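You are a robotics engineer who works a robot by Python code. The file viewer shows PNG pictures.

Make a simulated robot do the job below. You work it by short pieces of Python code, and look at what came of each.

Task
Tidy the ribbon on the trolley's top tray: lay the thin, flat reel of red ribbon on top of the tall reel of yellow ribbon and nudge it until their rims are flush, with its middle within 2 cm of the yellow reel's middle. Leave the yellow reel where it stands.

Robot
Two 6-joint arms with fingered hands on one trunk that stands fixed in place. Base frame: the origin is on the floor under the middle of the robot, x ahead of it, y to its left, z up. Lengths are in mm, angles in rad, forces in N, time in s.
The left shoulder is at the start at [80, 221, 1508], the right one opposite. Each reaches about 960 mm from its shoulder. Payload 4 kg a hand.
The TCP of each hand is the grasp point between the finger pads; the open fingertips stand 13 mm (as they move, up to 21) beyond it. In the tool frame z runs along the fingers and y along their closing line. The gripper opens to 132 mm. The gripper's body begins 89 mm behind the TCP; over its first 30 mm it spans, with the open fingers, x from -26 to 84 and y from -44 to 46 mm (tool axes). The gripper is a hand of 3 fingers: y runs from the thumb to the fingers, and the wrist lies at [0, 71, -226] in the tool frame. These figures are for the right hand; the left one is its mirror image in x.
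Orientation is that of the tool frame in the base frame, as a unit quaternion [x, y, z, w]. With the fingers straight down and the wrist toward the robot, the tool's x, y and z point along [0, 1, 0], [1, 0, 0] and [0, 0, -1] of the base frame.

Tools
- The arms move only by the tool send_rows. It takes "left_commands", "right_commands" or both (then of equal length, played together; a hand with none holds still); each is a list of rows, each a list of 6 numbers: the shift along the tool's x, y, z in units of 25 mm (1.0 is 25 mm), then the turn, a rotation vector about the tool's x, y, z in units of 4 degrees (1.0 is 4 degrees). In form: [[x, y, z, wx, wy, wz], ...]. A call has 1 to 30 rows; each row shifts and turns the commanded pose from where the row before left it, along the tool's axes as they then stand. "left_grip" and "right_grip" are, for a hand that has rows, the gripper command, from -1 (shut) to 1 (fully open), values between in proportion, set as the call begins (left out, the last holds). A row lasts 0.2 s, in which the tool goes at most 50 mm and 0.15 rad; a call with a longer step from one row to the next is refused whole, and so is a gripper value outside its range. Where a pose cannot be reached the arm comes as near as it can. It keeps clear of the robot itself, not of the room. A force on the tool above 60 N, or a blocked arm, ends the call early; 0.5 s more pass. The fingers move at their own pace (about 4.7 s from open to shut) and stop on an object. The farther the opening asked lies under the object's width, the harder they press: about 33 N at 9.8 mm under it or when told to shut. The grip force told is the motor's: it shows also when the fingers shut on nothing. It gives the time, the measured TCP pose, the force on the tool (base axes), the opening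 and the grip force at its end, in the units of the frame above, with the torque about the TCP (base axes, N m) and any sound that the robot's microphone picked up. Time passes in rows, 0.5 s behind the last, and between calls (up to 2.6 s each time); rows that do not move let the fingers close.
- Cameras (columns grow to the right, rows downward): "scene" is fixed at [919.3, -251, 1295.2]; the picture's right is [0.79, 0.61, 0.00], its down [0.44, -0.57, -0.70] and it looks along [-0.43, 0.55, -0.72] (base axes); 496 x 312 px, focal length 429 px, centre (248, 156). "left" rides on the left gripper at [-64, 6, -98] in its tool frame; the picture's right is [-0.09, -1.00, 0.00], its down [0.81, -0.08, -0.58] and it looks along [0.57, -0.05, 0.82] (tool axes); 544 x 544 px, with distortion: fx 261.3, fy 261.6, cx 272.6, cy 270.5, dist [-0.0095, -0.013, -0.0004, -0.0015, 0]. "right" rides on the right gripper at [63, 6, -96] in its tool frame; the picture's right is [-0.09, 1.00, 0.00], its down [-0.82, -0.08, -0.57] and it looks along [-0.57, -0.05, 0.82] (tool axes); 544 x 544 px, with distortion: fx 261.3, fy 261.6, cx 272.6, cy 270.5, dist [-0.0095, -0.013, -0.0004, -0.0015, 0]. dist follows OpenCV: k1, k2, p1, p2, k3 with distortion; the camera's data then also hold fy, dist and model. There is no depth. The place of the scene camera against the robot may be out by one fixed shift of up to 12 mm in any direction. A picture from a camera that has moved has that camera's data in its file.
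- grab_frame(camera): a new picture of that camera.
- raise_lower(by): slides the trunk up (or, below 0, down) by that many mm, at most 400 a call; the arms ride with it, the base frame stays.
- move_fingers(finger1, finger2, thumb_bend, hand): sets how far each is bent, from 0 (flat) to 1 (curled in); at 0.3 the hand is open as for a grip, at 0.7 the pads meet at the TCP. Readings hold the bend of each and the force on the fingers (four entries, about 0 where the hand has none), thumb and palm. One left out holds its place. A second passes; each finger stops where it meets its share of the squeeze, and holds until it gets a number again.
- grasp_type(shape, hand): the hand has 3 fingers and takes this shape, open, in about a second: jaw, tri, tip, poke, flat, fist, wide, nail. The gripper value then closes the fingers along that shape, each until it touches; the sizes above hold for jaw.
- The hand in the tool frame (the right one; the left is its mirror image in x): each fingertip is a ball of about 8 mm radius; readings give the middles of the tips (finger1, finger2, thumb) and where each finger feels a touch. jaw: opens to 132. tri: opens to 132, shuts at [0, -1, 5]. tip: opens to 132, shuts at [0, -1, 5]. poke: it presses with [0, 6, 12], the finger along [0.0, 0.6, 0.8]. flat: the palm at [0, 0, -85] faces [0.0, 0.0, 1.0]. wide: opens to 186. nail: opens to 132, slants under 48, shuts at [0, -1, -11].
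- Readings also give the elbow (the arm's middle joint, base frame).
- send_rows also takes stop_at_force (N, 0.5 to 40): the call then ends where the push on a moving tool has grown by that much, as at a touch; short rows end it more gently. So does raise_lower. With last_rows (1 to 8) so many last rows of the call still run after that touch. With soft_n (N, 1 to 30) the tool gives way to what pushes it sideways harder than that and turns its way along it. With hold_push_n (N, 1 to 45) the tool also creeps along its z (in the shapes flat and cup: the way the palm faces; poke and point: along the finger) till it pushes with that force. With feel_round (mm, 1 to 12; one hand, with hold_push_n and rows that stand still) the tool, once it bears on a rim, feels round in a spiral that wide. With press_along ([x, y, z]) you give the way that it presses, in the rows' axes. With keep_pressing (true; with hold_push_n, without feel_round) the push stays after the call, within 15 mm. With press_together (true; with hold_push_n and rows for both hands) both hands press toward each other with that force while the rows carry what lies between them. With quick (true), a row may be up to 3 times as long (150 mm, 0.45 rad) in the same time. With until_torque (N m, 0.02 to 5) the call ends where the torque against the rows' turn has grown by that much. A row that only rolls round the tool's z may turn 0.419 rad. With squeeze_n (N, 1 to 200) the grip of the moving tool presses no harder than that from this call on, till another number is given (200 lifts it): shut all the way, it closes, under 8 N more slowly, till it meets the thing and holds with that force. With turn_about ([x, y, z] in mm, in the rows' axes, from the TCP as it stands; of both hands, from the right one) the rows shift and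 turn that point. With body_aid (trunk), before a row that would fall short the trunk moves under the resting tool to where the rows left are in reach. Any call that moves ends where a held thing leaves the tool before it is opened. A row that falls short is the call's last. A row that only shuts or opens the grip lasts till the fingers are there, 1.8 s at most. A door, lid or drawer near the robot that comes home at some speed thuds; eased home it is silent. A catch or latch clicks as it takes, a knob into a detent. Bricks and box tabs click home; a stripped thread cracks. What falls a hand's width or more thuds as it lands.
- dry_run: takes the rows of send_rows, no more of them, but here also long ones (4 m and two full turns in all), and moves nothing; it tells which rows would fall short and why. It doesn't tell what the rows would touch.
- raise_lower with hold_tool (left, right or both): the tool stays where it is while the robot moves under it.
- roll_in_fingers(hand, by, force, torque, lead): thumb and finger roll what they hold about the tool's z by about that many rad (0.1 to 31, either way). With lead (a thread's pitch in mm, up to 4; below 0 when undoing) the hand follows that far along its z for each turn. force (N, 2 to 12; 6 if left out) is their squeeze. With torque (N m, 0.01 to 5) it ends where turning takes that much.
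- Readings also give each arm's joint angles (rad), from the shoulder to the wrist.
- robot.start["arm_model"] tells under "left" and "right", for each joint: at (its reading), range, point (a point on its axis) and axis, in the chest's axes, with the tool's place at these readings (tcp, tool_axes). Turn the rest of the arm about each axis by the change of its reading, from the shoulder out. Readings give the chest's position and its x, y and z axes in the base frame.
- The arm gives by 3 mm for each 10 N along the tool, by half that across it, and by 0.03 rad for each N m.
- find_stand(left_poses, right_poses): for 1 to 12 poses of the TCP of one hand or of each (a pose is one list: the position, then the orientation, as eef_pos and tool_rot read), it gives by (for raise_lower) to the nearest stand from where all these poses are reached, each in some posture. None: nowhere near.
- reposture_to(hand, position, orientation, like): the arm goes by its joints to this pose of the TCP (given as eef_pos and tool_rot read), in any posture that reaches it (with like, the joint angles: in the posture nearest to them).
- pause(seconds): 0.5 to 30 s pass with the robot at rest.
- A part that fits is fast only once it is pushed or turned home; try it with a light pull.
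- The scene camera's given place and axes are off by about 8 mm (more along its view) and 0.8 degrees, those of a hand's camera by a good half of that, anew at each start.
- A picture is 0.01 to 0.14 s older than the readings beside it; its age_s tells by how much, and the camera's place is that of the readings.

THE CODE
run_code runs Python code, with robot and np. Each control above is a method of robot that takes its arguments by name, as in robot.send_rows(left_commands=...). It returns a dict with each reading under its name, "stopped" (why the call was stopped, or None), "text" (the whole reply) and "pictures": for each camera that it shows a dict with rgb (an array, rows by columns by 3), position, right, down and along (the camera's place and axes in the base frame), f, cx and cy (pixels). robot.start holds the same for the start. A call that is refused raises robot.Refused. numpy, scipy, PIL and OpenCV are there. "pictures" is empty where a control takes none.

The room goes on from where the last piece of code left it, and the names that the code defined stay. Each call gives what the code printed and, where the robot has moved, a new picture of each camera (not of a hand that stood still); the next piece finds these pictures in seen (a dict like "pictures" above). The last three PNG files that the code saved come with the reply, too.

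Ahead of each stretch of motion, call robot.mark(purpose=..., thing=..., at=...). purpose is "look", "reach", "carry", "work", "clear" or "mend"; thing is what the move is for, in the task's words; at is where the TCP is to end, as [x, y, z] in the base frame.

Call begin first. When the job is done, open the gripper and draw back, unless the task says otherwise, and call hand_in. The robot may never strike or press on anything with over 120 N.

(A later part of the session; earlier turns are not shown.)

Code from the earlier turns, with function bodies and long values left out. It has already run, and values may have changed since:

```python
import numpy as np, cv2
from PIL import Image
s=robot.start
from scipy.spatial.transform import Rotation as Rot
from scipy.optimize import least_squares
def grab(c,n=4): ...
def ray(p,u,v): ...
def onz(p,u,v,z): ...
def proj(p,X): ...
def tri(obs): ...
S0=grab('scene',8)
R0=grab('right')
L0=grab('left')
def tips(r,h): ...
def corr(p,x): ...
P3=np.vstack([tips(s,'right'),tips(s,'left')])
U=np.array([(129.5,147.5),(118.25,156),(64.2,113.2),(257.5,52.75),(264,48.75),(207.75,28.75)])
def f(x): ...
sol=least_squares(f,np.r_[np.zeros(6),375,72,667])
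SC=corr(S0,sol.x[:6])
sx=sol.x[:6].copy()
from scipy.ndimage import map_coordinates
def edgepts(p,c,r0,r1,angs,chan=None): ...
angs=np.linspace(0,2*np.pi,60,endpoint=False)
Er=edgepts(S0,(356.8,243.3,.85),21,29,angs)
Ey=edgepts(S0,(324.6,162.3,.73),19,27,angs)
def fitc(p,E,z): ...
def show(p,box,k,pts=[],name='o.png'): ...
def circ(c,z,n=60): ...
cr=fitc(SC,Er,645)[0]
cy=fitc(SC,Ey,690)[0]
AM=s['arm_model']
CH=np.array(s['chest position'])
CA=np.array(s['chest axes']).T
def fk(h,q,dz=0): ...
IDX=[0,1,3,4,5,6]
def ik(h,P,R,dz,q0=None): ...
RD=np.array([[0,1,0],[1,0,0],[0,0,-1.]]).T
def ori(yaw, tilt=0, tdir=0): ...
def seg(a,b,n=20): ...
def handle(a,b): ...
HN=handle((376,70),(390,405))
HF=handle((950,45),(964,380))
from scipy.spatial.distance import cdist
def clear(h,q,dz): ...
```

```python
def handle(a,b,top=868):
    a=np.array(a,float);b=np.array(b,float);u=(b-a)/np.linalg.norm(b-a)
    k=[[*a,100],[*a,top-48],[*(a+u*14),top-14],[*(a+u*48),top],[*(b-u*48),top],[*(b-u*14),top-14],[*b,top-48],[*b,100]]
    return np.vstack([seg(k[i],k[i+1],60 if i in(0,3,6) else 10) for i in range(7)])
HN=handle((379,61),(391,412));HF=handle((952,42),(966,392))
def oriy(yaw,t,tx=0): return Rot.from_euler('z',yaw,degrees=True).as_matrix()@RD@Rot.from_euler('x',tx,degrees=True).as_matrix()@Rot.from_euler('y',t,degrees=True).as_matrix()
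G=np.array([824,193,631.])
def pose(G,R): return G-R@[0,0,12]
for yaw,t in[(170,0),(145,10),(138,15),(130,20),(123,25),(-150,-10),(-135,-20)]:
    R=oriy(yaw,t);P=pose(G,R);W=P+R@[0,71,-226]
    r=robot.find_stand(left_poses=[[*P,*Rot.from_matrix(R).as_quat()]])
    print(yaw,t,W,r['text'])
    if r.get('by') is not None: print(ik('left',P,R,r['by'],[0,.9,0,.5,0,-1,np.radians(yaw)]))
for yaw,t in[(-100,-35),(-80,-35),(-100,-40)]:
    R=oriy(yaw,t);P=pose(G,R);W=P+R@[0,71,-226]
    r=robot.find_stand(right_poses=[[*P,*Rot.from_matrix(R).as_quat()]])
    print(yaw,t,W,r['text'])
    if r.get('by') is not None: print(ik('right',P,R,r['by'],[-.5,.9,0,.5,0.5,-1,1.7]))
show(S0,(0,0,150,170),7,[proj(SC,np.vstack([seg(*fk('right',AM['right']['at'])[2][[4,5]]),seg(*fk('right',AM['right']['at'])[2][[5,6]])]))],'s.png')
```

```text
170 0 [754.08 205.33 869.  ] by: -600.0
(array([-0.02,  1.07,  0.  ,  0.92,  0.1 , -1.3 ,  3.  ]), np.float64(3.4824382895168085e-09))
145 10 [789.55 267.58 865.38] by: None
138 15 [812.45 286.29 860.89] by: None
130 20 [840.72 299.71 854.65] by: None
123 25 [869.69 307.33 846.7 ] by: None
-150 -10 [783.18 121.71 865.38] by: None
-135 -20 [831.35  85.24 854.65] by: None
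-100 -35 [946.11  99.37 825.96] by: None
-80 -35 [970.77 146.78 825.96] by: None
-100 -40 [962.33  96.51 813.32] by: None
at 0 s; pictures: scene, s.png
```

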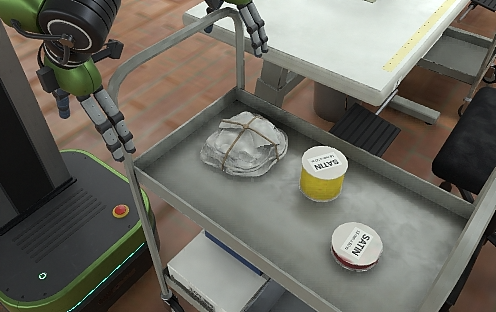

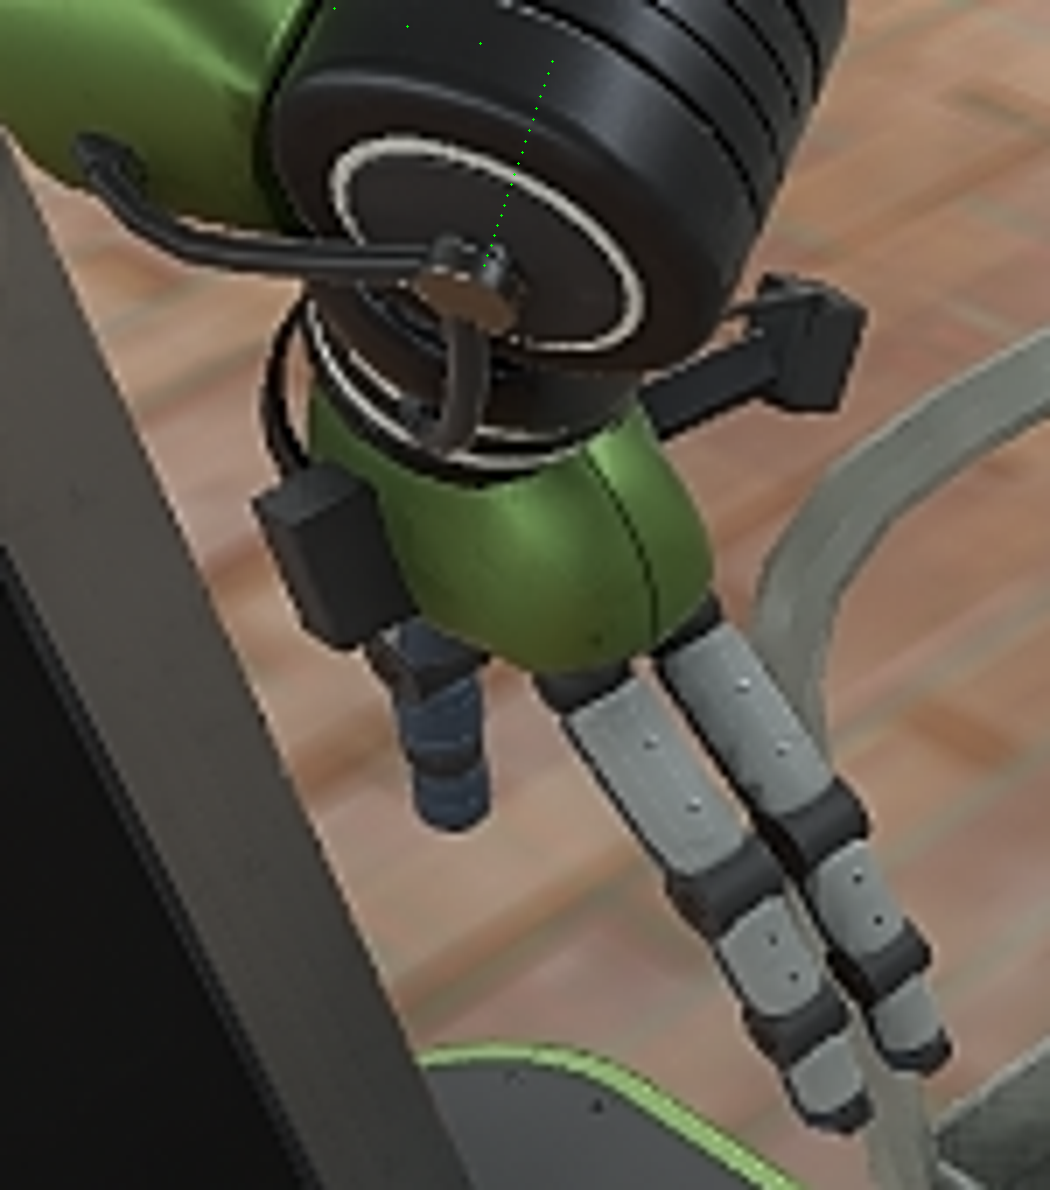

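```python
for yaw,t in[(145,-10),(138,-15),(130,-20),(123,-25),(-150,10),(-135,20)]:
    R=oriy(yaw,t);P=pose(G,R);W=P+R@[0,71,-226]
    r=robot.find_stand(left_poses=[[*P,*Rot.from_matrix(R).as_quat()]])
    print(yaw,t,W,r['text'])
    if r.get('by') is not None: print(ik('left',P,R,r['by'],[0,.9,0,.5,0,-1,np.radians(yaw)]))
for yaw,t in[(-100,35),(-80,35),(-100,40)]:
    R=oriy(yaw,t);P=pose(G,R);W=P+R@[0,71,-226]
    r=robot.find_stand(right_poses=[[*P,*Rot.from_matrix(R).as_quat()]])
    print(yaw,t,W,r['text'])
    if r.get('by') is not None: print(ik('right',P,R,r['by'],[-.5,.9,0,.5,0.5,-1,1.7]))
def rows_from(poses):
    out=[]
    for (P0,R0_),(P1,R1) in zip(poses[:-1],poses[1:]):
        out.append([*(R0_.T@(P1-P0)/25),*(Rot.from_matrix(R0_.T@R1).as_rotvec()/np.radians(4))])
    return [[float(x) for x in r] for r in out]
def cur(r,h): return np.array(r[h+'_eef_pos'],float),Rot.from_quat(r[h+'_tool_rot']).as_matrix()
qa=np.array(AM['left']['at'])
R=oriy(130,-20);qg,e=ik('left',pose(G,R),R,-330,[0,.9,0,.5,0,-1,2.2]);print(qg,e)
for q4 in(.6,.45,.35,.25):
    q=qg.copy();q[3]=q4
    ps=[cur(s,'left')]+[fk('left',qa+(q-qa)*u)[:2] for u in np.linspace(0,1,29)[1:]]
    print(q4,robot.dry_run(left_commands=rows_from(ps))['text'])
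ps2=ps+[(ps[-1][0]+np.array([.88,0,-.48])*d,ps[-1][1]) for d in(5,15)]
print(robot.dry_run(left_commands=rows_from(ps2)))
```

```text
145 -10 [742.14 199.87 865.38] by: -600.0
(array([-0.03,  1.03,  0.  ,  1.01,  0.25, -1.36,  2.53]), np.float64(4.86864431313448e-13))
138 -15 [730.02 194.73 860.89] by: -600.0
(array([-0.04,  0.98,  0.  ,  1.09,  0.27, -1.37,  2.4 ]), np.float64(1.408794255182316e-12))
130 -20 [716.01 195.07 854.65] by: -600.0
(array([-0.04,  0.93,  0.  ,  1.17,  0.31, -1.39,  2.24]), np.float64(9.457694517923058e-12))
123 -25 [700.97 197.76 846.7 ] by: -600.0
(array([-0.04,  0.88,  0.  ,  1.25,  0.35, -1.4 ,  2.1 ]), np.float64(3.3360004721662987e-13))
-150 10 [741.85 193.29 865.38] by: -600.0
(array([-0.04,  1.03,  0.  ,  1.01, -0.24, -1.36, -2.54]), np.float64(1.815012151515881e-13))
-135 20 [716.24 200.35 854.65] by: -600.0
(array([-0.03,  0.93,  0.  ,  1.17, -0.3 , -1.39, -2.25]), np.float64(6.492444912601263e-12))
-100 35 [677.23 146.78 825.96] by: None
-80 35 [701.89  99.37 825.96] by: None
-100 40 [661.01 149.64 813.32] by: None
[-0.04  0.88  0.    0.46  0.49 -0.69  1.91] 2.180265116781453e-12
0.6 every row is in reach
left fingertips at the last pose, as now bent (base frame): [[823.0, 252.0, 1030.0], [807.0, 238.0, 1019.0], [909.0, 131.0, 1039.0]]
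0.45 every row is in reach
left fingertips at the last pose, as now bent (base frame): [[777.0, 255.0, 969.0], [760.0, 240.0, 960.0], [864.0, 133.0, 964.0]]
0.35 every row is in reach
left fingertips at the last pose, as now bent (base frame): [[743.0, 256.0, 932.0], [725.0, 242.0, 925.0], [829.0, 135.0, 918.0]]
0.25 every row is in reach
left fingertips at the last pose, as now bent (base frame): [[704.0, 258.0, 898.0], [685.0, 243.0, 894.0], [788.0, 136.0, 876.0]]
{'stopped': None, 'text': 'left hand would fall short: row 30 (row 30: the arm is stretched; short by 11.0 mm and 0.0 rad; the last pose is in reach with the trunk moved by -150.0 mm; with body_aid the robot looks for a place from which the rows are in reach)\nleft fingertips at the last pose, as now bent (base frame): [[717.0, 258.0, 891.0], [699.0, 243.0, 887.0], [802.0, 136.0, 869.0]]', 'left hand would fall short': 'row 30 (row 30: the arm is stretched; short by 11.0 mm and 0.0 rad; the last pose is in reach with the trunk moved by -150.0 mm; with body_aid the robot looks for a place from which the rows are in reach)', 'left fingertips at the last pose, as now bent (base frame)': [[717.0, 258.0, 891.0], [699.0, 243.0, 887.0], [802.0, 136.0, 869.0]], 'pictures': {}}
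at 0 s; pictures: scene
```

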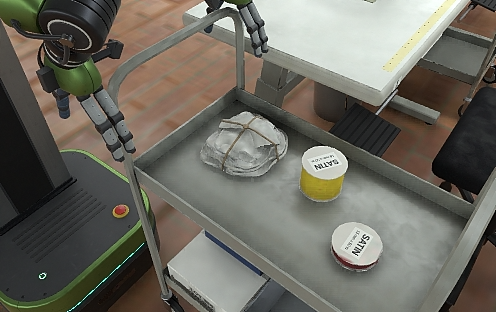

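```python
from scipy.optimize import brentq
def stand_for(P,R,q4,q0=[0,.9,0,.4,.5,-.8,2.1]):
    def f(x):
        q=np.array([x[0],x[1],0,q4,x[2],x[3],x[4]]);T,Rt,_=fk('left',q,x[5])
        return np.r_[T-P,300*Rot.from_matrix(Rt@R.T).as_rotvec()]
    x=least_squares(f,[q0[0],q0[1],q0[4],q0[5],q0[6],-300],x_scale=[1,1,1,1,1,500]).x
    return np.array([x[0],x[1],0,q4,x[2],x[3],x[4]]),x[5]
def armpts(h,q,dz):
    T,R,p=fk(h,q,dz);u=(p[4]-p[5])/np.linalg.norm(p[4]-p[5]);v=(p[2]-p[1])/np.linalg.norm(p[2]-p[1])
    return np.vstack([seg(p[1],p[1]+375*v,40),seg(p[5],p[5]+342*u,40),seg(p[3],p[4]),seg(p[5],p[6])])
def handpts(h,P,R):
    m=-1 if h=='left' else 1
    L=np.vstack([seg([12,74,5],[12,35,-85]),seg([-12,74,5],[-12,35,-85]),seg([0,-75,4],[0,-35,-85]),seg([0,-35,-93],[0,35,-93]),seg([-20*m,6,-97],[76*m,6,-97])])
    return P+L@R.T
RG=oriy(141,-13)
qc,dzg=stand_for(pose(G,RG),RG,.34);print(qc,dzg,cdist(armpts('left',qc,dzg),HN).min(),clear('left',qc,dzg))
P0,Rs=cur(s,'left')
qb,e=ik('left',P0+[8,4,135],ori(0,20,10),0);print(qb,e)
def trap(n,a=4):
    v=np.minimum(1,np.minimum(np.arange(1,n+1),np.arange(n,0,-1))/(a+.5));return np.r_[0,np.cumsum(v)/v.sum()]
s1=np.r_[trap(9,4),np.ones(21)];s2=np.r_[np.zeros(6),trap(24,4)]
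Q=[qa+(qb-qa)*a+(qc-qb)*b for a,b in zip(s1,s2)]
ps=[fk('left',q)[:2] for q in Q];print(ps[0][0]-P0)
ps[0]=(P0,Rs)
rl=rows_from(ps)
for q,(P,R),r in zip(Q[1:],ps[1:],rl):
    print(P.round(),q,round(cdist(handpts('left',P,R),np.vstack([HN,HF])).min()-18),round(cdist(armpts('left',q,0),HN).min()),round(np.linalg.norm(r[:3])*25),round(np.linalg.norm(r[3:])*np.radians(4),3))
qra=np.array(AM['right']['at']);qrb=qra.copy();qrb[0]+=.25
pr=[fk('right',qra+(qrb-qra)*a)[:2] for a in np.r_[trap(12,4),np.ones(18)]]
rr=rows_from(pr);print(pr[-1][0],handpts('right',*pr[-1]).max(0),min(cdist(armpts('right',qrb,d),HN).min() for d in range(0,-420,-20)))
print(robot.dry_run(left_commands=rl,right_commands=rr)['text'])
```

```text
[-0.04  0.99  0.    0.34  0.4  -0.68  2.19] -351.9352310290135 79.47951256591143 (np.float64(111.11250405285286), np.float64(188.02406911836968))
[ 0.52 -0.1   0.    1.86 -0.24 -2.01 -0.57] 9.584792086711044
[-2.62 -0.02  2.14]
[385. 403. 799.] [ 0.45  0.14  0.    1.19 -0.3  -1.95 -0.47] 10 112 6 0.019
[387. 404. 807.] [ 0.46  0.12  0.    1.25 -0.3  -1.95 -0.48] 18 120 9 0.03
[391. 406. 820.] [ 0.47  0.09  0.    1.33 -0.29 -1.96 -0.49] 30 132 14 0.046
[394. 408. 839.] [ 0.48  0.05  0.    1.45 -0.28 -1.97 -0.51] 41 150 19 0.061
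[396. 409. 863.] [ 0.49  0.    0.    1.57 -0.27 -1.98 -0.53] 46 173 24 0.068
[396. 409. 885.] [ 0.5  -0.04  0.    1.69 -0.26 -1.99 -0.55] 49 194 23 0.061
[403. 411. 902.] [ 0.5  -0.06  0.    1.75 -0.24 -1.99 -0.53] 44 208 18 0.062
[417. 416. 913.] [ 0.49 -0.05  0.    1.78 -0.22 -1.96 -0.48] 34 216 18 0.07
[440. 423. 917.] [ 0.48 -0.03  0.    1.76 -0.2  -1.92 -0.39] 19 216 24 0.082
[470. 430. 915.] [ 0.46  0.02  0.    1.69 -0.17 -1.86 -0.27] 18 212 31 0.098
[503. 437. 914.] [ 0.43  0.07  0.    1.62 -0.14 -1.8  -0.14] 43 212 34 0.112
[535. 441. 914.] [ 0.4   0.13  0.    1.54 -0.11 -1.73 -0.  ] 75 216 32 0.114
[565. 444. 916.] [ 0.37  0.18  0.    1.47 -0.08 -1.67  0.13] 108 224 30 0.116
[594. 443. 919.] [ 0.35  0.23  0.    1.39 -0.04 -1.6   0.27] 140 235 29 0.118
[621. 441. 922.] [ 0.32  0.28  0.    1.32 -0.01 -1.54  0.4 ] 170 249 27 0.121
[646. 437. 925.] [ 0.29  0.34  0.    1.25  0.02 -1.47  0.54] 199 264 26 0.123
[669. 430. 929.] [ 0.27  0.39  0.    1.17  0.05 -1.41  0.67] 226 269 25 0.126
[691. 421. 932.] [ 0.24  0.44  0.    1.1   0.08 -1.34  0.81] 253 277 24 0.128
[710. 409. 936.] [ 0.21  0.5   0.    1.02  0.11 -1.28  0.94] 244 286 23 0.131
[728. 395. 940.] [ 0.18  0.55  0.    0.95  0.15 -1.21  1.08] 218 296 23 0.133
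[745. 379. 944.] [ 0.16  0.6   0.    0.88  0.18 -1.15  1.21] 194 308 24 0.136
[759. 360. 949.] [ 0.13  0.66  0.    0.8   0.21 -1.08  1.35] 172 321 24 0.138
[773. 338. 954.] [ 0.1   0.71  0.    0.73  0.24 -1.02  1.48] 154 335 26 0.14
[784. 314. 959.] [ 0.08  0.76  0.    0.65  0.27 -0.95  1.62] 138 350 27 0.143
[795. 288. 965.] [ 0.05  0.82  0.    0.58  0.3  -0.89  1.75] 127 366 29 0.145
[805. 260. 973.] [ 0.02  0.87  0.    0.5   0.33 -0.82  1.89] 121 382 31 0.147
[812. 233. 981.] [-0.    0.92  0.    0.44  0.36 -0.76  2.01] 120 398 29 0.132
[818. 212. 987.] [-0.02  0.95  0.    0.39  0.38 -0.72  2.1 ] 122 409 22 0.1
[821. 198. 992.] [-0.03  0.98  0.    0.36  0.4  -0.69  2.16] 124 417 15 0.067
[822. 191. 995.] [-0.04  0.99  0.    0.34  0.4  -0.68  2.19] 126 421 8 0.034
[457.87 -87.67 829.13] [532.54 -15.5  926.14] 186.40934030853373
every row is in reach
left fingertips at the last pose, as now bent (base frame): [[771.0, 246.0, 994.0], [757.0, 228.0, 989.0], [880.0, 143.0, 993.0]]
right fingertips at the last pose, as now bent (base frame): [[534.0, -95.0, 823.0], [528.0, -119.0, 823.0], [387.0, -70.0, 824.0]]
at 0 s; pictures: scene
```

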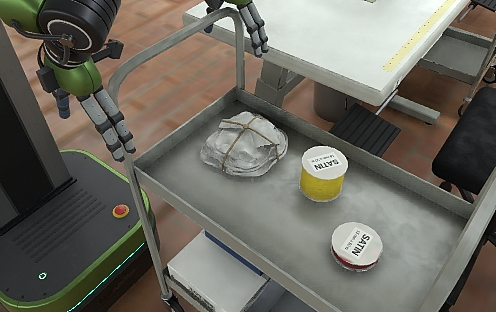

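```python
qc,dzg=stand_for(pose(G,RG),RG,.31)
qb,e=ik('left',P0+[8,6,155],ori(0,29,10),0);print(qb,e,dzg)
Q=[qa+(qb-qa)*a+(qc-qb)*b for a,b in zip(s1,s2)]
ps=[fk('left',q)[:2] for q in Q]
off=P0-ps[0][0]
ps=[(P+off*(1-b),R) for (P,R),b in zip(ps,s2)]
rl=rows_from(ps)
cl=[round(cdist(handpts('left',P,R),np.vstack([HN,HF])).min()-18) for P,R in ps];print(cl)
mx=max(np.linalg.norm(r[3:])*np.radians(4) for r in rl);print(mx)
d=robot.dry_run(left_commands=rl,right_commands=rr)['text'];print(d)
if min(cl[3:])>15 and mx<.15 and d.startswith('every'):
    robot.mark(purpose='reach',thing='reel of red ribbon',at=[float(x) for x in pose(G,RG)])
    r1=robot.send_rows(left_commands=rl,right_commands=rr,left_grip=0.74);print(r1['text'],ps[-1][0],qc)
```

```text
[ 0.55 -0.17  0.    1.98 -0.18 -1.94 -0.58] 1.9298721480255296e-13 -350.44127577432715
[4, 8, 17, 30, 39, 42, 43, 42, 37, 29, 32, 55, 86, 118, 148, 177, 202, 229, 256, 237, 211, 187, 166, 148, 134, 124, 119, 118, 120, 123, 124]
0.143236414827159
every row is in reach
left fingertips at the last pose, as now bent (base frame): [[772.0, 246.0, 991.0], [757.0, 228.0, 986.0], [880.0, 143.0, 989.0]]
right fingertips at the last pose, as now bent (base frame): [[534.0, -95.0, 823.0], [528.0, -119.0, 823.0], [387.0, -70.0, 824.0]]
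time_s: 7.3
left_eef_pos: [823.4, 189.5, 991.1]
left_tool_rot: [-0.43, 0.896, 0.049, 0.102]
left_contact_force: [0.3, 0.7, 0.0]
left_torque: [0.04, 0.03, -0.02]
left_gripper_width: 115.0
left_grasp_force: 0.0
left_shape: jaw
left_bend: [0.35, 0.35, 0.35]
left_finger forces: [0.0, 0.0, 0.1, 0.0, 0.0, 0.0]
left_fingertips: [[-12.7, 65.3, 5.1], [11.8, 63.9, 4.9], [0.0, -65.9, 3.9]]
left_joint angles: [-0.04, 0.941, 0.0, 0.435, 0.379, -0.717, 2.22]
left_elbow: [402.9, 207.6, 1318.4]
right_eef_pos: [458.8, -87.4, 827.8]
right_tool_rot: [0.79, 0.613, -0.002, -0.002]
right_contact_force: [-0.8, -0.9, 0.2]
right_torque: [0.01, 0.01, 0.01]
right_gripper_width: 132.0
right_grasp_force: 0.0
right_shape: jaw
right_bend: [0.3, 0.3, 0.3]
right_finger forces: [0.0, 0.1, 0.0, 0.1, 0.1, 0.1]
right_fingertips: [[12.4, 74.2, 5.0], [-12.4, 74.2, 5.3], [-0.1, -75.0, 4.2]]
right_joint angles: [-0.253, 0.251, 0.0, 1.14, 0.347, -2.002, 0.55]
right_elbow: [207.4, -188.2, 1156.6]
left joints allow a turn about the tool's z of: [0.0, -0.349]
right joints allow a turn about the tool's z of: [2.443, 0.0]
trunk travel left (down, up): [-760.0, 80.0]
chest position: [5.1, 0.3, 1507.3]
chest axes: [[1.0, 0.0, -0.0033], [0.0, 1.0, -0.0002], [0.0033, 0.0002, 1.0]] [822.3  190.9  993.13] [-0.04  1.    0.    0.31  0.41 -0.66  2.17]
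at 7 s; pictures: scene, right, left
```

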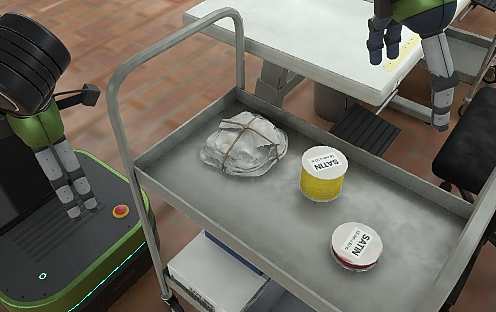

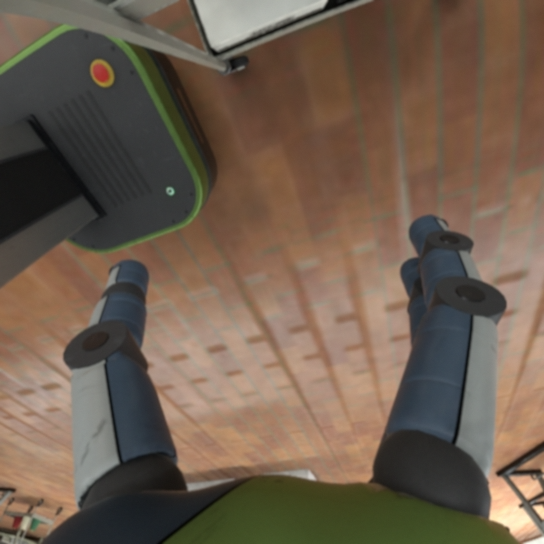

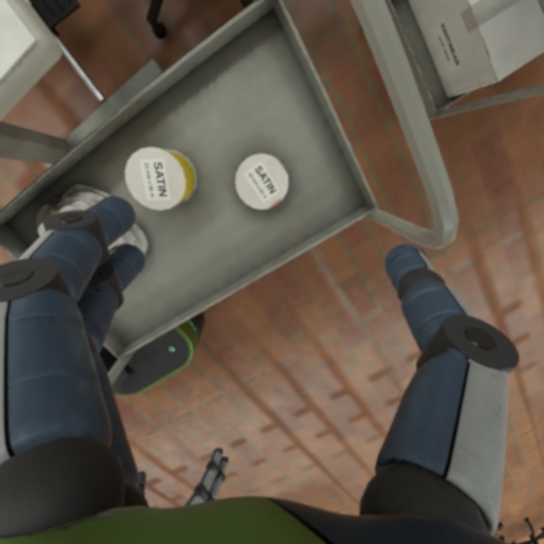

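```python
L1=grab('left',6);S1=grab('scene',6)
print({k:v for k,v in L1.items() if k!='rgb'})
Er1=edgepts(L1,(261.5,181,1.05),21,32,angs);Ey1=edgepts(L1,(155,178,1.03),25,36,angs)
show(L1,(110,130,310,230),7,[Er1,Ey1],'l.png')
show(S1,(350,0,470,140),8,[proj(SC,tips(r1,'left'))],'s.png')
show(S1,(50,150,130,230),10,[proj(SC,tips(r1,'right'))],'s2.png')
def cres(p,E,c):
    X=np.array([onz(p,u,v,c[3]) for u,v in E])[:,:2];return np.linalg.norm(X-c[:2],axis=1)-c[2]
for n,(A,B,c0) in dict(red=(Er,Er1,[824,193,45,640]),yel=(Ey,Ey1,[697,288,45,690])).items():
    r=least_squares(lambda c:np.r_[cres(SC,A,c),cres(L1,B,c)],c0,loss='soft_l1',f_scale=.5);print(n,r.x,fitc(SC,A,r.x[3]),fitc(L1,B,r.x[3]))
print(proj(L1,tips(r1,'left')),proj(L1,tips(r1,'right')))
```

```text
{'position': array([ 845.5,  225.5, 1100.5]), 'right': array([ 0.83, -0.55,  0.02]), 'down': array([-0.52, -0.77,  0.38]), 'along': array([-0.19, -0.33, -0.93]), 'f': 261.3, 'cx': 272.6, 'cy': 270.5, 'fy': 261.6, 'dist': array([-0.01, -0.01, -0.  , -0.  ,  0.  ]), 'model': 'radial', 'age_s': 0.093}
red [821.02 206.01  45.9  622.37] (array([821.08, 206.  ,  45.64]), np.float64(0.25380343511074344)) (array([821.01, 205.92,  46.18]), np.float64(0.19850635707504694))
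yel [690.19 302.25  46.05 671.97] (array([690.9 , 302.29,  45.66]), np.float64(0.28327545911201213)) (array([689.73, 302.28,  46.29]), np.float64(0.15689381802175362))
[[120.5  222.14]
 [135.58 269.72]
 [408.62 271.19]] [[217.94 455.53]
 [224.04 464.25]
 [141.15 479.57]]
at 7 s; pictures: l.png, s.png, s2.png
```

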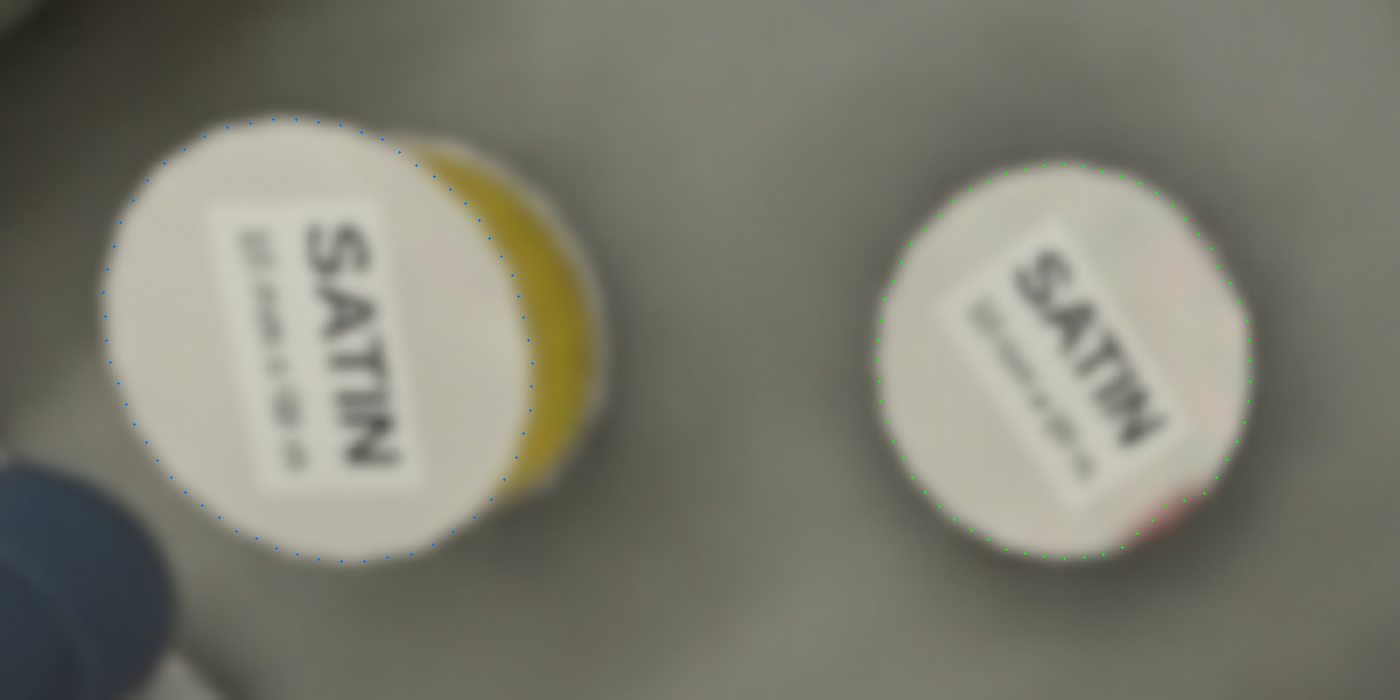

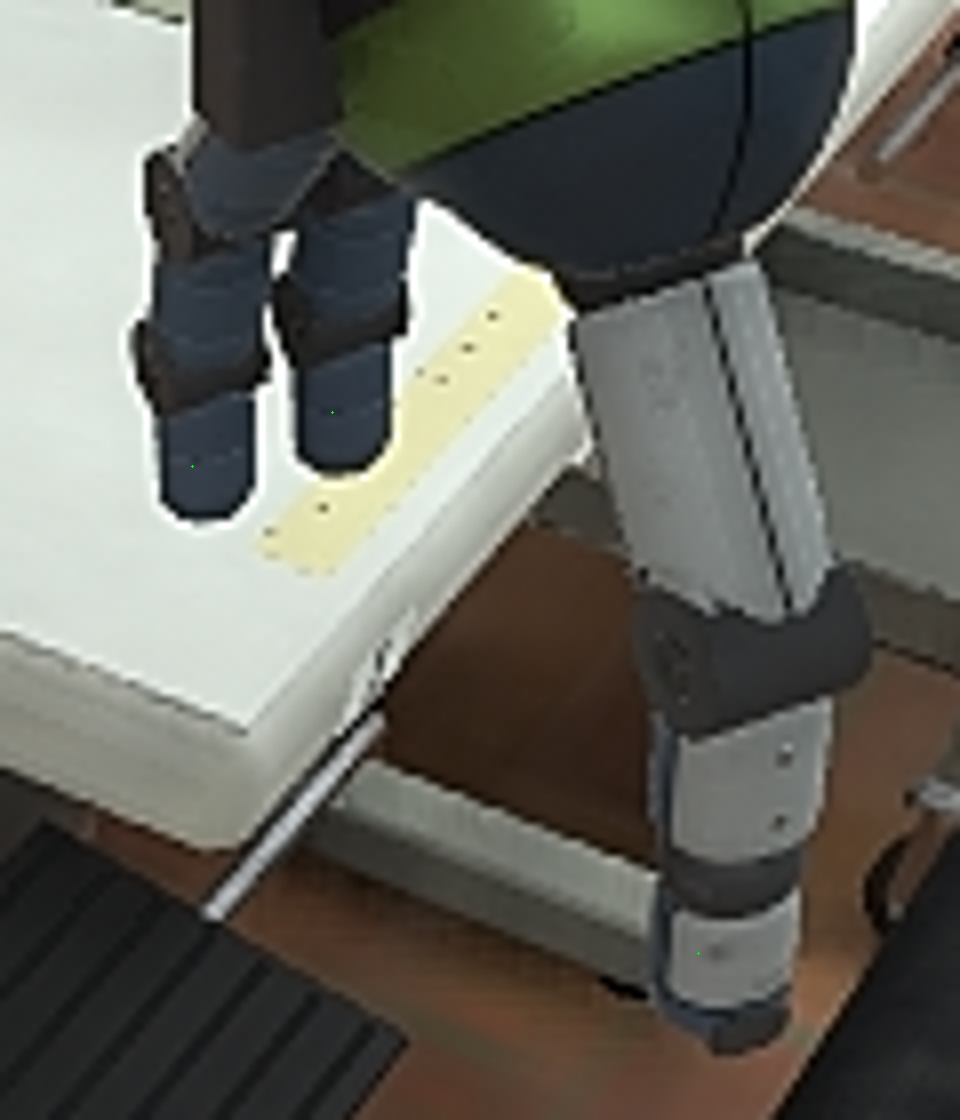

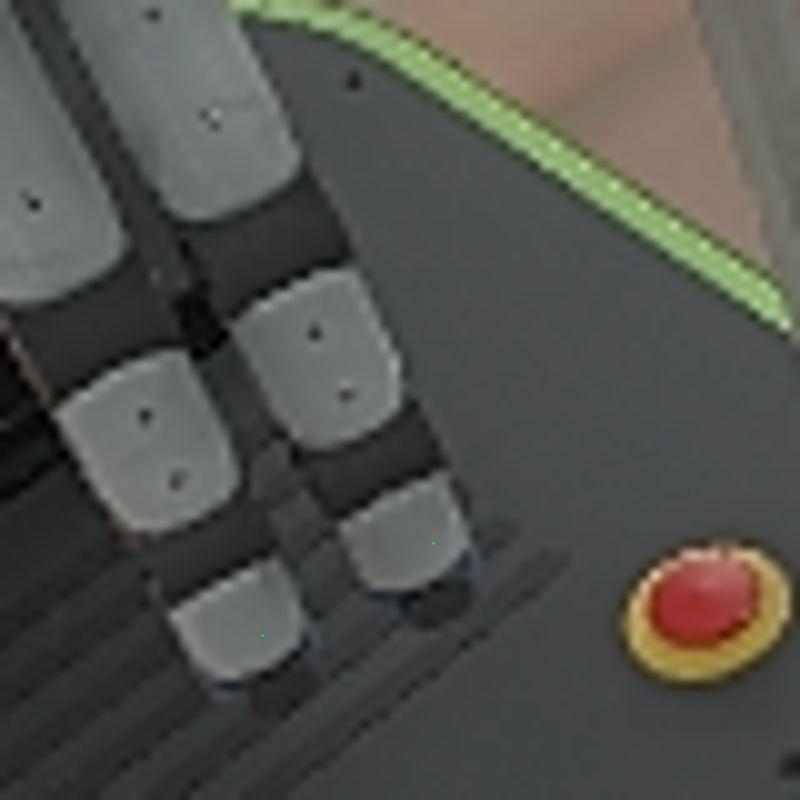

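```python
R1=grab('right',4)
robot.mark(purpose='reach',thing='reel of red ribbon',at=[821.,204.,622.])
r2=robot.raise_lower(by=-240);print(r2['text'])
L2=grab('left',6);S2=grab('scene',6);R2=grab('right',4)
print(proj(L2,[[821,206,622.],[690,302,672]]))
```

```text
time_s: 10.8
left_eef_pos: [822.5, 191.0, 752.5]
left_tool_rot: [-0.43, 0.896, 0.049, 0.102]
left_contact_force: [0.0, -0.7, -0.8]
left_torque: [0.03, -0.01, 0.01]
left_gripper_width: 115.0
left_grasp_force: 0.0
left_shape: jaw
left_bend: [0.35, 0.35, 0.35]
left_finger forces: [0.1, 0.1, 0.0, 0.0, 0.1, 0.1]
left_fingertips: [[-12.7, 65.3, 5.1], [11.8, 63.9, 4.9], [0.0, -65.9, 3.9]]
left_joint angles: [-0.04, 0.941, 0.0, 0.435, 0.379, -0.719, 2.218]
left_elbow: [404.6, 208.3, 1078.9]
right_eef_pos: [457.5, -89.5, 589.1]
right_tool_rot: [0.79, 0.613, -0.002, -0.002]
right_contact_force: [-0.5, -0.4, 0.8]
right_torque: [0.01, 0.01, 0.0]
right_gripper_width: 132.0
right_grasp_force: 0.1
right_shape: jaw
right_bend: [0.3, 0.3, 0.3]
right_finger forces: [0.0, 0.0, 0.0, 0.0, 0.0, 0.0]
right_fingertips: [[12.4, 74.2, 5.0], [-12.4, 74.2, 5.3], [-0.1, -75.0, 4.2]]
right_joint angles: [-0.251, 0.253, 0.0, 1.14, 0.347, -2.004, 0.55]
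right_elbow: [202.3, -189.6, 916.1]
trunk travel left (down, up): [-520.0, 320.0]
chest position: [4.1, 0.3, 1268.1]
chest axes: [[1.0, 0.0, -0.0032], [0.0, 1.0, -0.0002], [0.0032, 0.0002, 1.0]]
[[260.03 199.29]
 [ 28.02 199.16]]
at 11 s; pictures: scene, right, left
```

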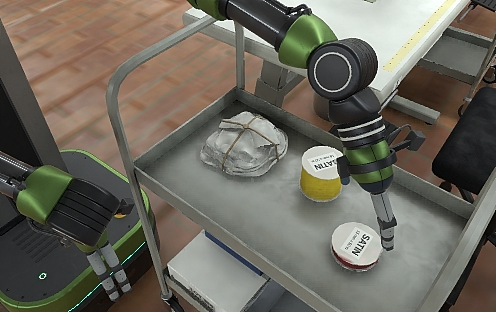

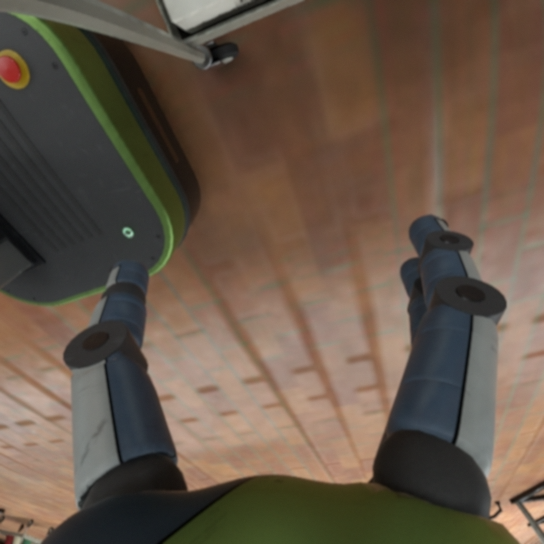

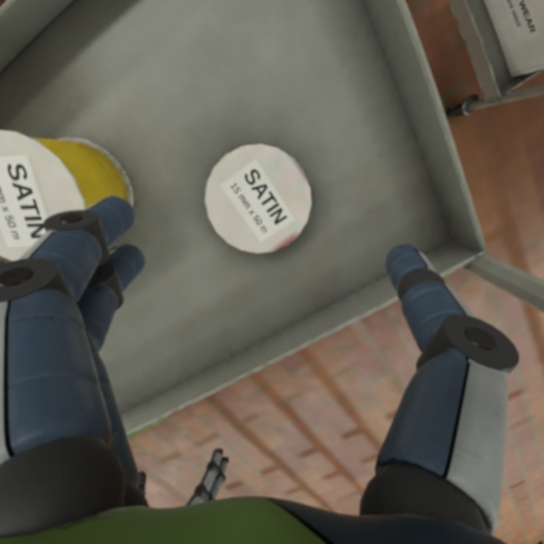

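```python
Er2=edgepts(L2,(258.5,198.5,1.02),47,60,angs)
def setchest(r):
    global CH,CA
    CH=np.array(r['chest position']);CA=np.array(r['chest axes']).T
setchest(r2)
q2=np.array(r2['left_joint angles']);T,R,p=fk('left',q2);print(T,r2['left_eef_pos'],p)
show(S2,(150,0,450,270),4,[proj(SC,armpts('left',q2,0)),proj(SC,seg(p[3],p[5],60)),proj(SC,tips(r2,'left'))],'s.png')
show(L2,(0,110,460,310),3,[Er2,proj(L2,tips(r2,'left'))],'l.png')
def hcorr(p,x):
    B=np.array([p['right'],p['down'],p['along']]).T
    return corr(p,np.r_[B@x[:3],B@x[3:6]])
P3b=np.vstack([P3,tips(r1,'left')]);Ub=np.vstack([U,[(350+343/8-.5,428/8-.5),(350+207/8-.5,474/8-.5),(350+722/8-.5,990/8-.5)]])
def F(x):
    sc=corr(S0,x[:6]);l1=hcorr(L1,x[6:12]);l2=hcorr(L2,x[6:12]);cr=x[12:16];cy=x[16:20]
    l1['position']=l1['position']+x[20:23];l2['position']=l2['position']+x[23:26]
    w=1/1.5
    return np.r_[x[:3]/np.radians(.6),x[3:6]/7,x[6:9]/np.radians(.35),x[9:12]/3,x[20:26]/.8,(proj(sc,P3b)-Ub).ravel()/1.2,
      w*cres(sc,Er,cr),w*cres(l1,Er1,cr),w*cres(l2,Er2,cr),w*cres(sc,Ey,cy),w*cres(l1,Ey1,cy),
      (proj(sc,x[26:29])[0]-(42,275.5))/1,(proj(l1,x[26:29])[0]-(171,349.5))/1,(proj(R0,x[26:29])[0]-(179,196))/2.5,(proj(R2,x[26:29])[0]-(128,232))/3]
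x0=np.r_[sx,np.zeros(6),821,206,46,622,690,302,46,672,np.zeros(6),163,-139,275]
sol=least_squares(F,x0,x_scale='jac');x=sol.x;sd=np.sqrt(np.diag(np.linalg.inv(sol.jac.T@sol.jac)))
print(np.degrees(x[:3]),x[3:6],np.degrees(x[6:9]),x[9:12],x[12:20],sd[12:20],x[20:],sol.fun[18:36])
print(least_squares(lambda c:np.r_[cres(L1,Er1,c),cres(L2,Er2,c)],[821,206,46,622]).x)
```

```text
[820.71 189.41 754.2 ] [822.5, 191.0, 752.5] [[  81.03  219.62 1371.91]
 [  81.    219.66 1268.31]
 [ 171.78  216.1  1201.92]
 [ 405.9   206.86 1077.8 ]
 [ 505.72  202.88 1019.29]
 [ 733.72  193.73  973.99]
 [ 776.3   175.05  921.76]]
[-0.16 -0.28 -0.38] [ 1.58  0.57 -1.56] [-0.27  0.16 -0.4 ] [3.25 0.79 1.8 ] [821.68 201.81  44.82 633.61 694.18 294.16  44.8  684.12] [1.14 2.1  0.28 3.06 1.37 2.38 0.27 2.75] [  -0.66    0.1    -0.07    0.8    -0.32   -0.02  160.66 -137.72  267.68] [ 0.29  0.04 -0.61  0.68 -0.35 -0.02  0.08  0.63  0.08 -0.26  0.67 -0.85  0.58  0.22  0.09  0.97 -0.52 -1.  ]
[820.91 206.87  43.97 640.44]
at 11 s; pictures: s.png, l.png
```

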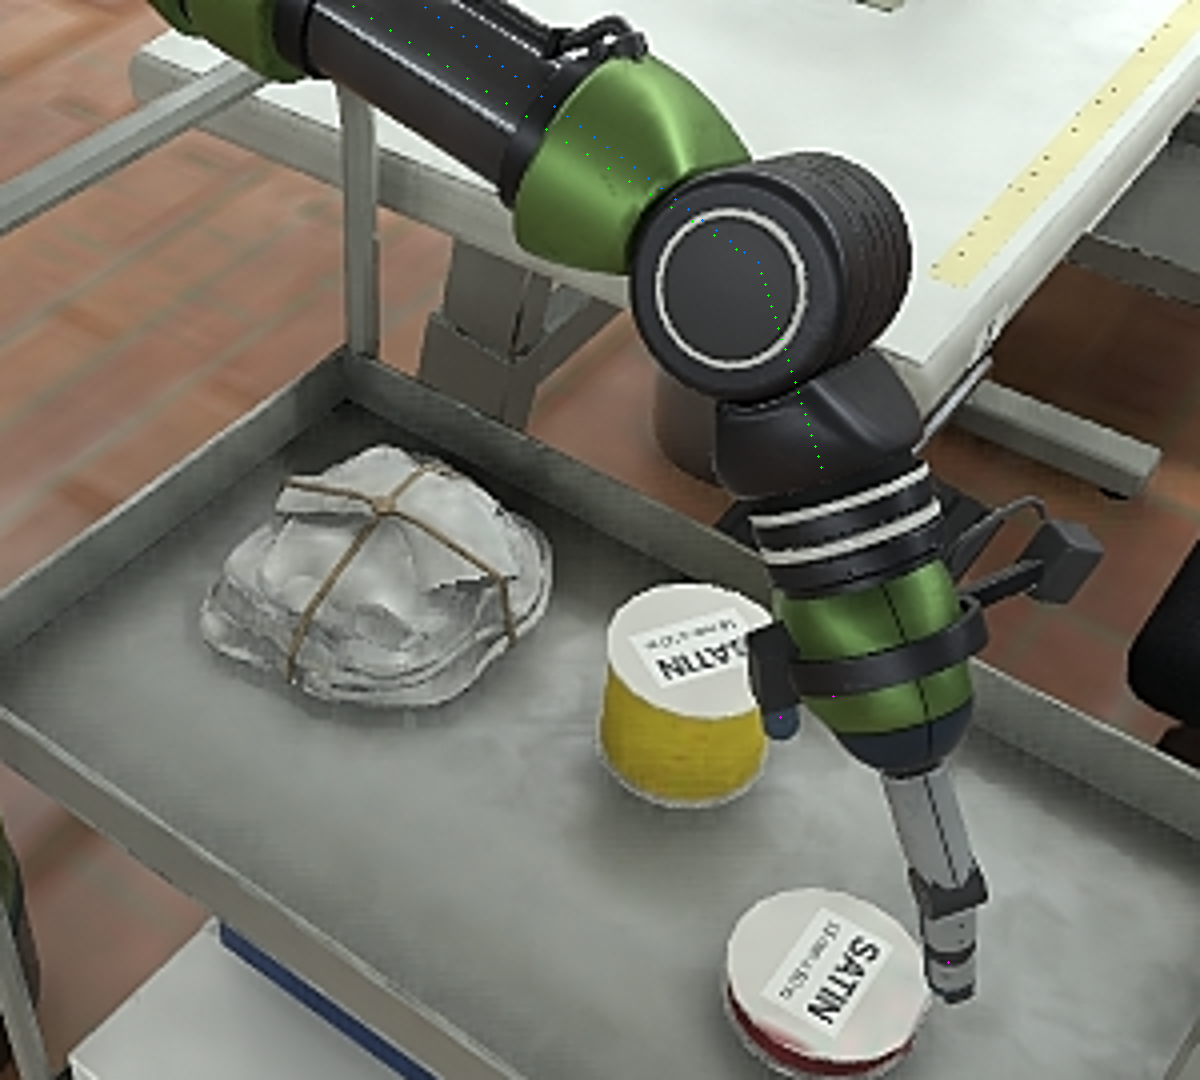

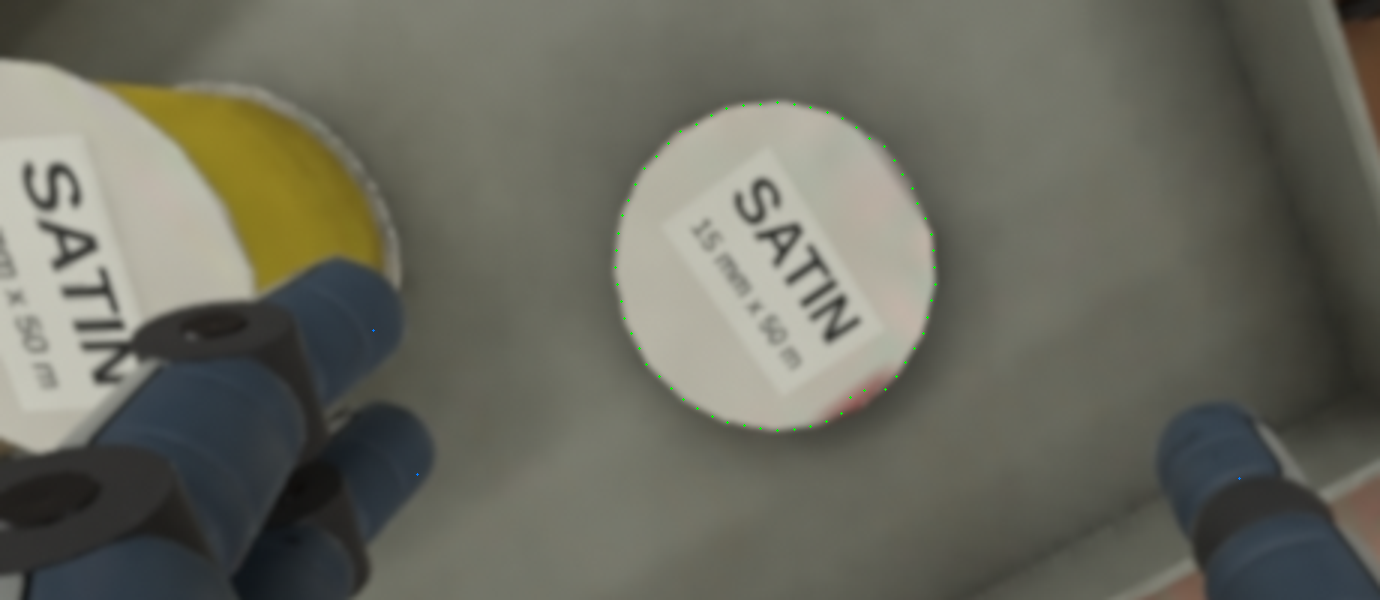

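```python
X=x.copy();SC=corr(S0,X[:6])
g=robot.grab_frame(camera='scene');print(g['text'])
show(S1,(95,0,260,180),6,[proj(SC,HN)],'s.png')
for z in(860,870,880): print(z,[onz(SC,*q,z) for q in [(135,62),(175,37.5),(218,14)]])
for z in(640,655):print(z,[onz(SC,*q,z) for q in [(133.5,163),(236.5,87),(129,165),(240.5,86)]])
print(tri([(SC,133.5,163),(hcorr(L1,X[6:12]),119,356),(R0,210,88)]))
for q4 in(.435,.35,.3,.25):
    R=oriy(143,-13);q,dz=stand_for(np.array([821.7,201.8,628])-R@[0,0,4.5]-[1.8,1.6,-1.7],R,q4);print(q4,dz,cdist(armpts('left',q,dz),HN).min(),fk('left',q,dz)[2][3])
```

```text
taken
860 [array([369.68, 143.24, 860.  ]), array([368.49, 245.85, 860.  ]), array([374.73, 365.67, 860.  ])]
870 [array([382.39, 134.17, 870.  ]), array([381.23, 234.4 , 870.  ]), array([387.32, 351.46, 870.  ])]
880 [array([395.1 , 125.09, 880.  ]), array([393.97, 222.96, 880.  ]), array([399.92, 337.25, 880.  ])]
640 [array([364.63,  88.69, 640.  ]), array([373.59, 422.28, 640.  ]), array([361.5 ,  79.17, 640.  ]), array([378.99, 431.61, 640.  ])]
655 [array([377.4 ,  80.91, 655.  ]), array([386.15, 406.84, 655.  ]), array([374.34,  71.61, 655.  ]), array([391.43, 415.95, 655.  ])]
(array([372.45,  76.72, 651.8 ]), [array([-2.9,  1.2]), array([-0.1,  0.9]), array([  2.2, -10.1])])
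0.435 -116.355549920294 56.01299844990332 [404.93 210.63 959.58]
0.35 -109.77261952625177 74.05209206031252 [410.96 210.45 976.71]
0.3 -107.37152642596301 84.01707565629187 [414.68 210.34 986.03]
0.25 -106.03423409585456 93.34734737869123 [418.47 210.23 994.81]
at 11 s; pictures: s.png
```

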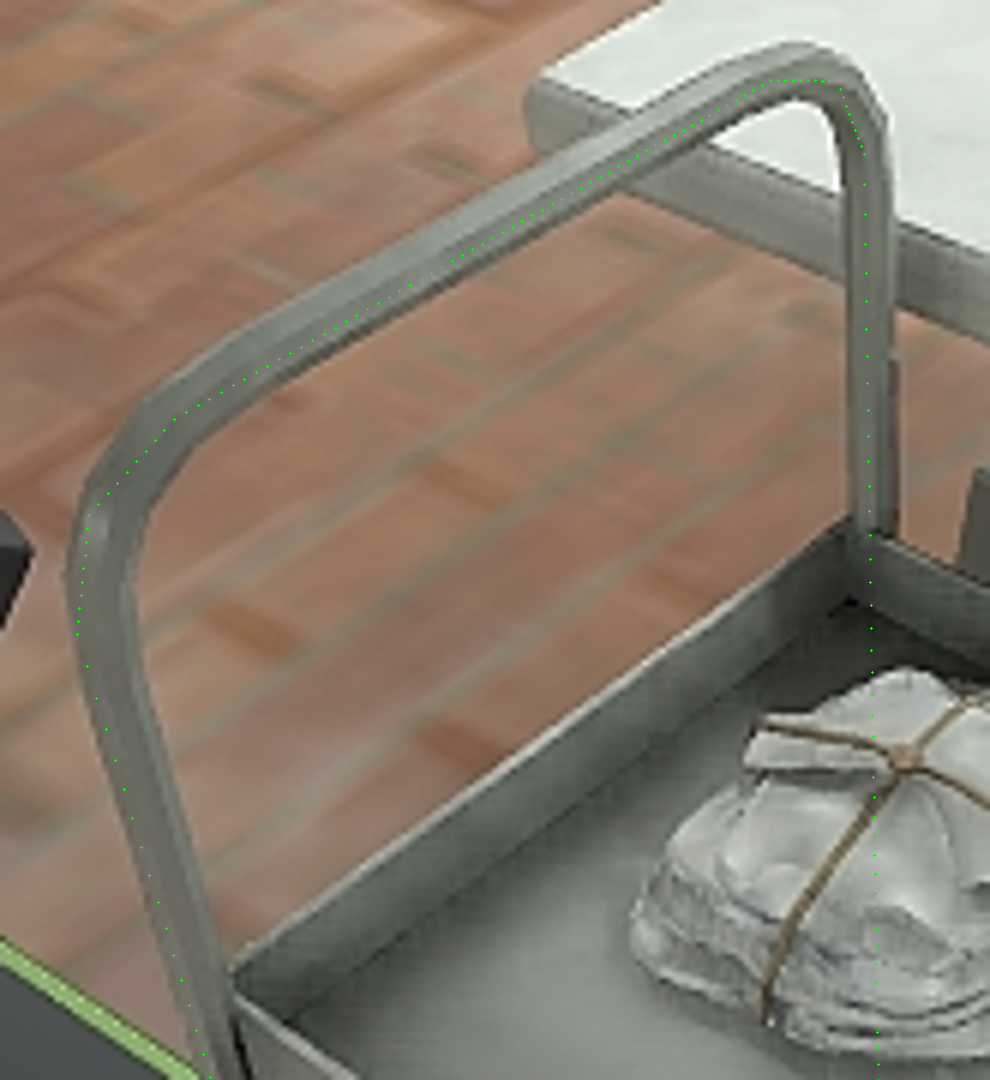

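```python
def interp(A,B,u):
    rv=Rot.from_matrix(A[1].T@B[1]).as_rotvec()
    return [(A[0]+(B[0]-A[0])*t,A[1]@Rot.from_rotvec(rv*t).as_matrix()) for t in u]
moff=np.array(r2['left_eef_pos'])-fk('left',q2)[0]
CMD=(ps[-1][0]+[0,0,-240],ps[-1][1])
RA=oriy(144,-11.5)
PA=np.array([821.7,202.5,750])-RA@[0,0,4.5]
q,dz=stand_for(PA-moff,RA,.28);PA[2]-=dz;print(PA,q)
robot.mark(purpose='reach',thing='reel of red ribbon',at=[821.,202.,634.])
r3=robot.send_rows(left_commands=rows_from(interp(CMD,(PA,RA),trap(3,1))));CMD=(PA,RA)
def brief(r):
    for k in('stopped','time_s','left_eef_pos','left_tool_rot','left_contact_force','left_torque','left_gripper_width','left_grasp_force','left_finger forces','left_fingertips','left_joint angles','left_elbow','chest position'): print(k,r.get(k))
brief(r3)
if r3['left_joint angles'][3]<.37 and not r3['stopped']:
    by=float(648-r3['left_eef_pos'][2])
    r4=robot.raise_lower(by=by);CMD=(CMD[0]+[0,0,by],CMD[1]);print(r4['text'])
```

```text
[821.17 201.77 745.06] [-0.02  1.01  0.    0.28  0.41 -0.64  2.21]
stopped None
time_s 12.1
left_eef_pos [821.5, 201.6, 743.0]
left_tool_rot [-0.452, 0.886, 0.044, 0.09]
left_contact_force [-0.3, -0.9, 1.7]
left_torque [0.01, 0.01, -0.02]
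left_gripper_width 115.0
left_grasp_force 0.1
left_finger forces [0.1, 0.0, 0.1, 0.0, 0.1, 0.0]
left_fingertips [[-12.7, 65.3, 5.1], [11.8, 63.9, 4.9], [0.0, -65.9, 3.9]]
left_joint angles [-0.021, 1.068, 0.0, 0.15, 0.459, -0.574, 2.157]
left_elbow [427.1, 212.1, 1118.5]
chest position [3.9, 0.7, 1269.4]
time_s: 13.8
left_eef_pos: [821.8, 200.5, 649.5]
left_tool_rot: [-0.452, 0.886, 0.045, 0.089]
left_contact_force: [-0.1, 0.0, -0.2]
left_torque: [-0.01, -0.03, 0.02]
left_gripper_width: 115.0
left_grasp_force: 0.0
left_shape: jaw
left_bend: [0.35, 0.35, 0.35]
left_finger forces: [0.0, 0.0, 0.0, 0.0, 0.1, 0.0]
left_fingertips: [[-12.7, 65.3, 5.1], [11.8, 63.9, 4.9], [0.0, -65.9, 3.9]]
left_joint angles: [-0.023, 1.08, 0.0, 0.126, 0.468, -0.564, 2.149]
left_elbow: [431.0, 213.1, 1029.1]
right_eef_pos: [459.0, -89.3, 493.4]
right_tool_rot: [0.79, 0.613, -0.002, -0.002]
right_contact_force: [0.3, 0.2, 0.0]
right_torque: [-0.03, -0.03, 0.02]
right_gripper_width: 132.0
right_grasp_force: 0.0
right_shape: jaw
right_bend: [0.3, 0.3, 0.3]
right_finger forces: [0.1, 0.0, 0.0, 0.0, 0.1, 0.1]
right_fingertips: [[12.4, 74.2, 5.0], [-12.4, 74.2, 5.3], [-0.1, -75.0, 4.2]]
right_joint angles: [-0.253, 0.253, 0.0, 1.134, 0.347, -2.0, 0.55]
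right_elbow: [204.9, -188.9, 820.2]
trunk travel left (down, up): [-425.0, 415.0]
chest position: [3.6, 0.6, 1173.5]
chest axes: [[1.0, 0.0, -0.0031], [0.0, 1.0, -0.0002], [0.0031, 0.0002, 1.0]]
at 14 s; pictures: scene, right, left
```

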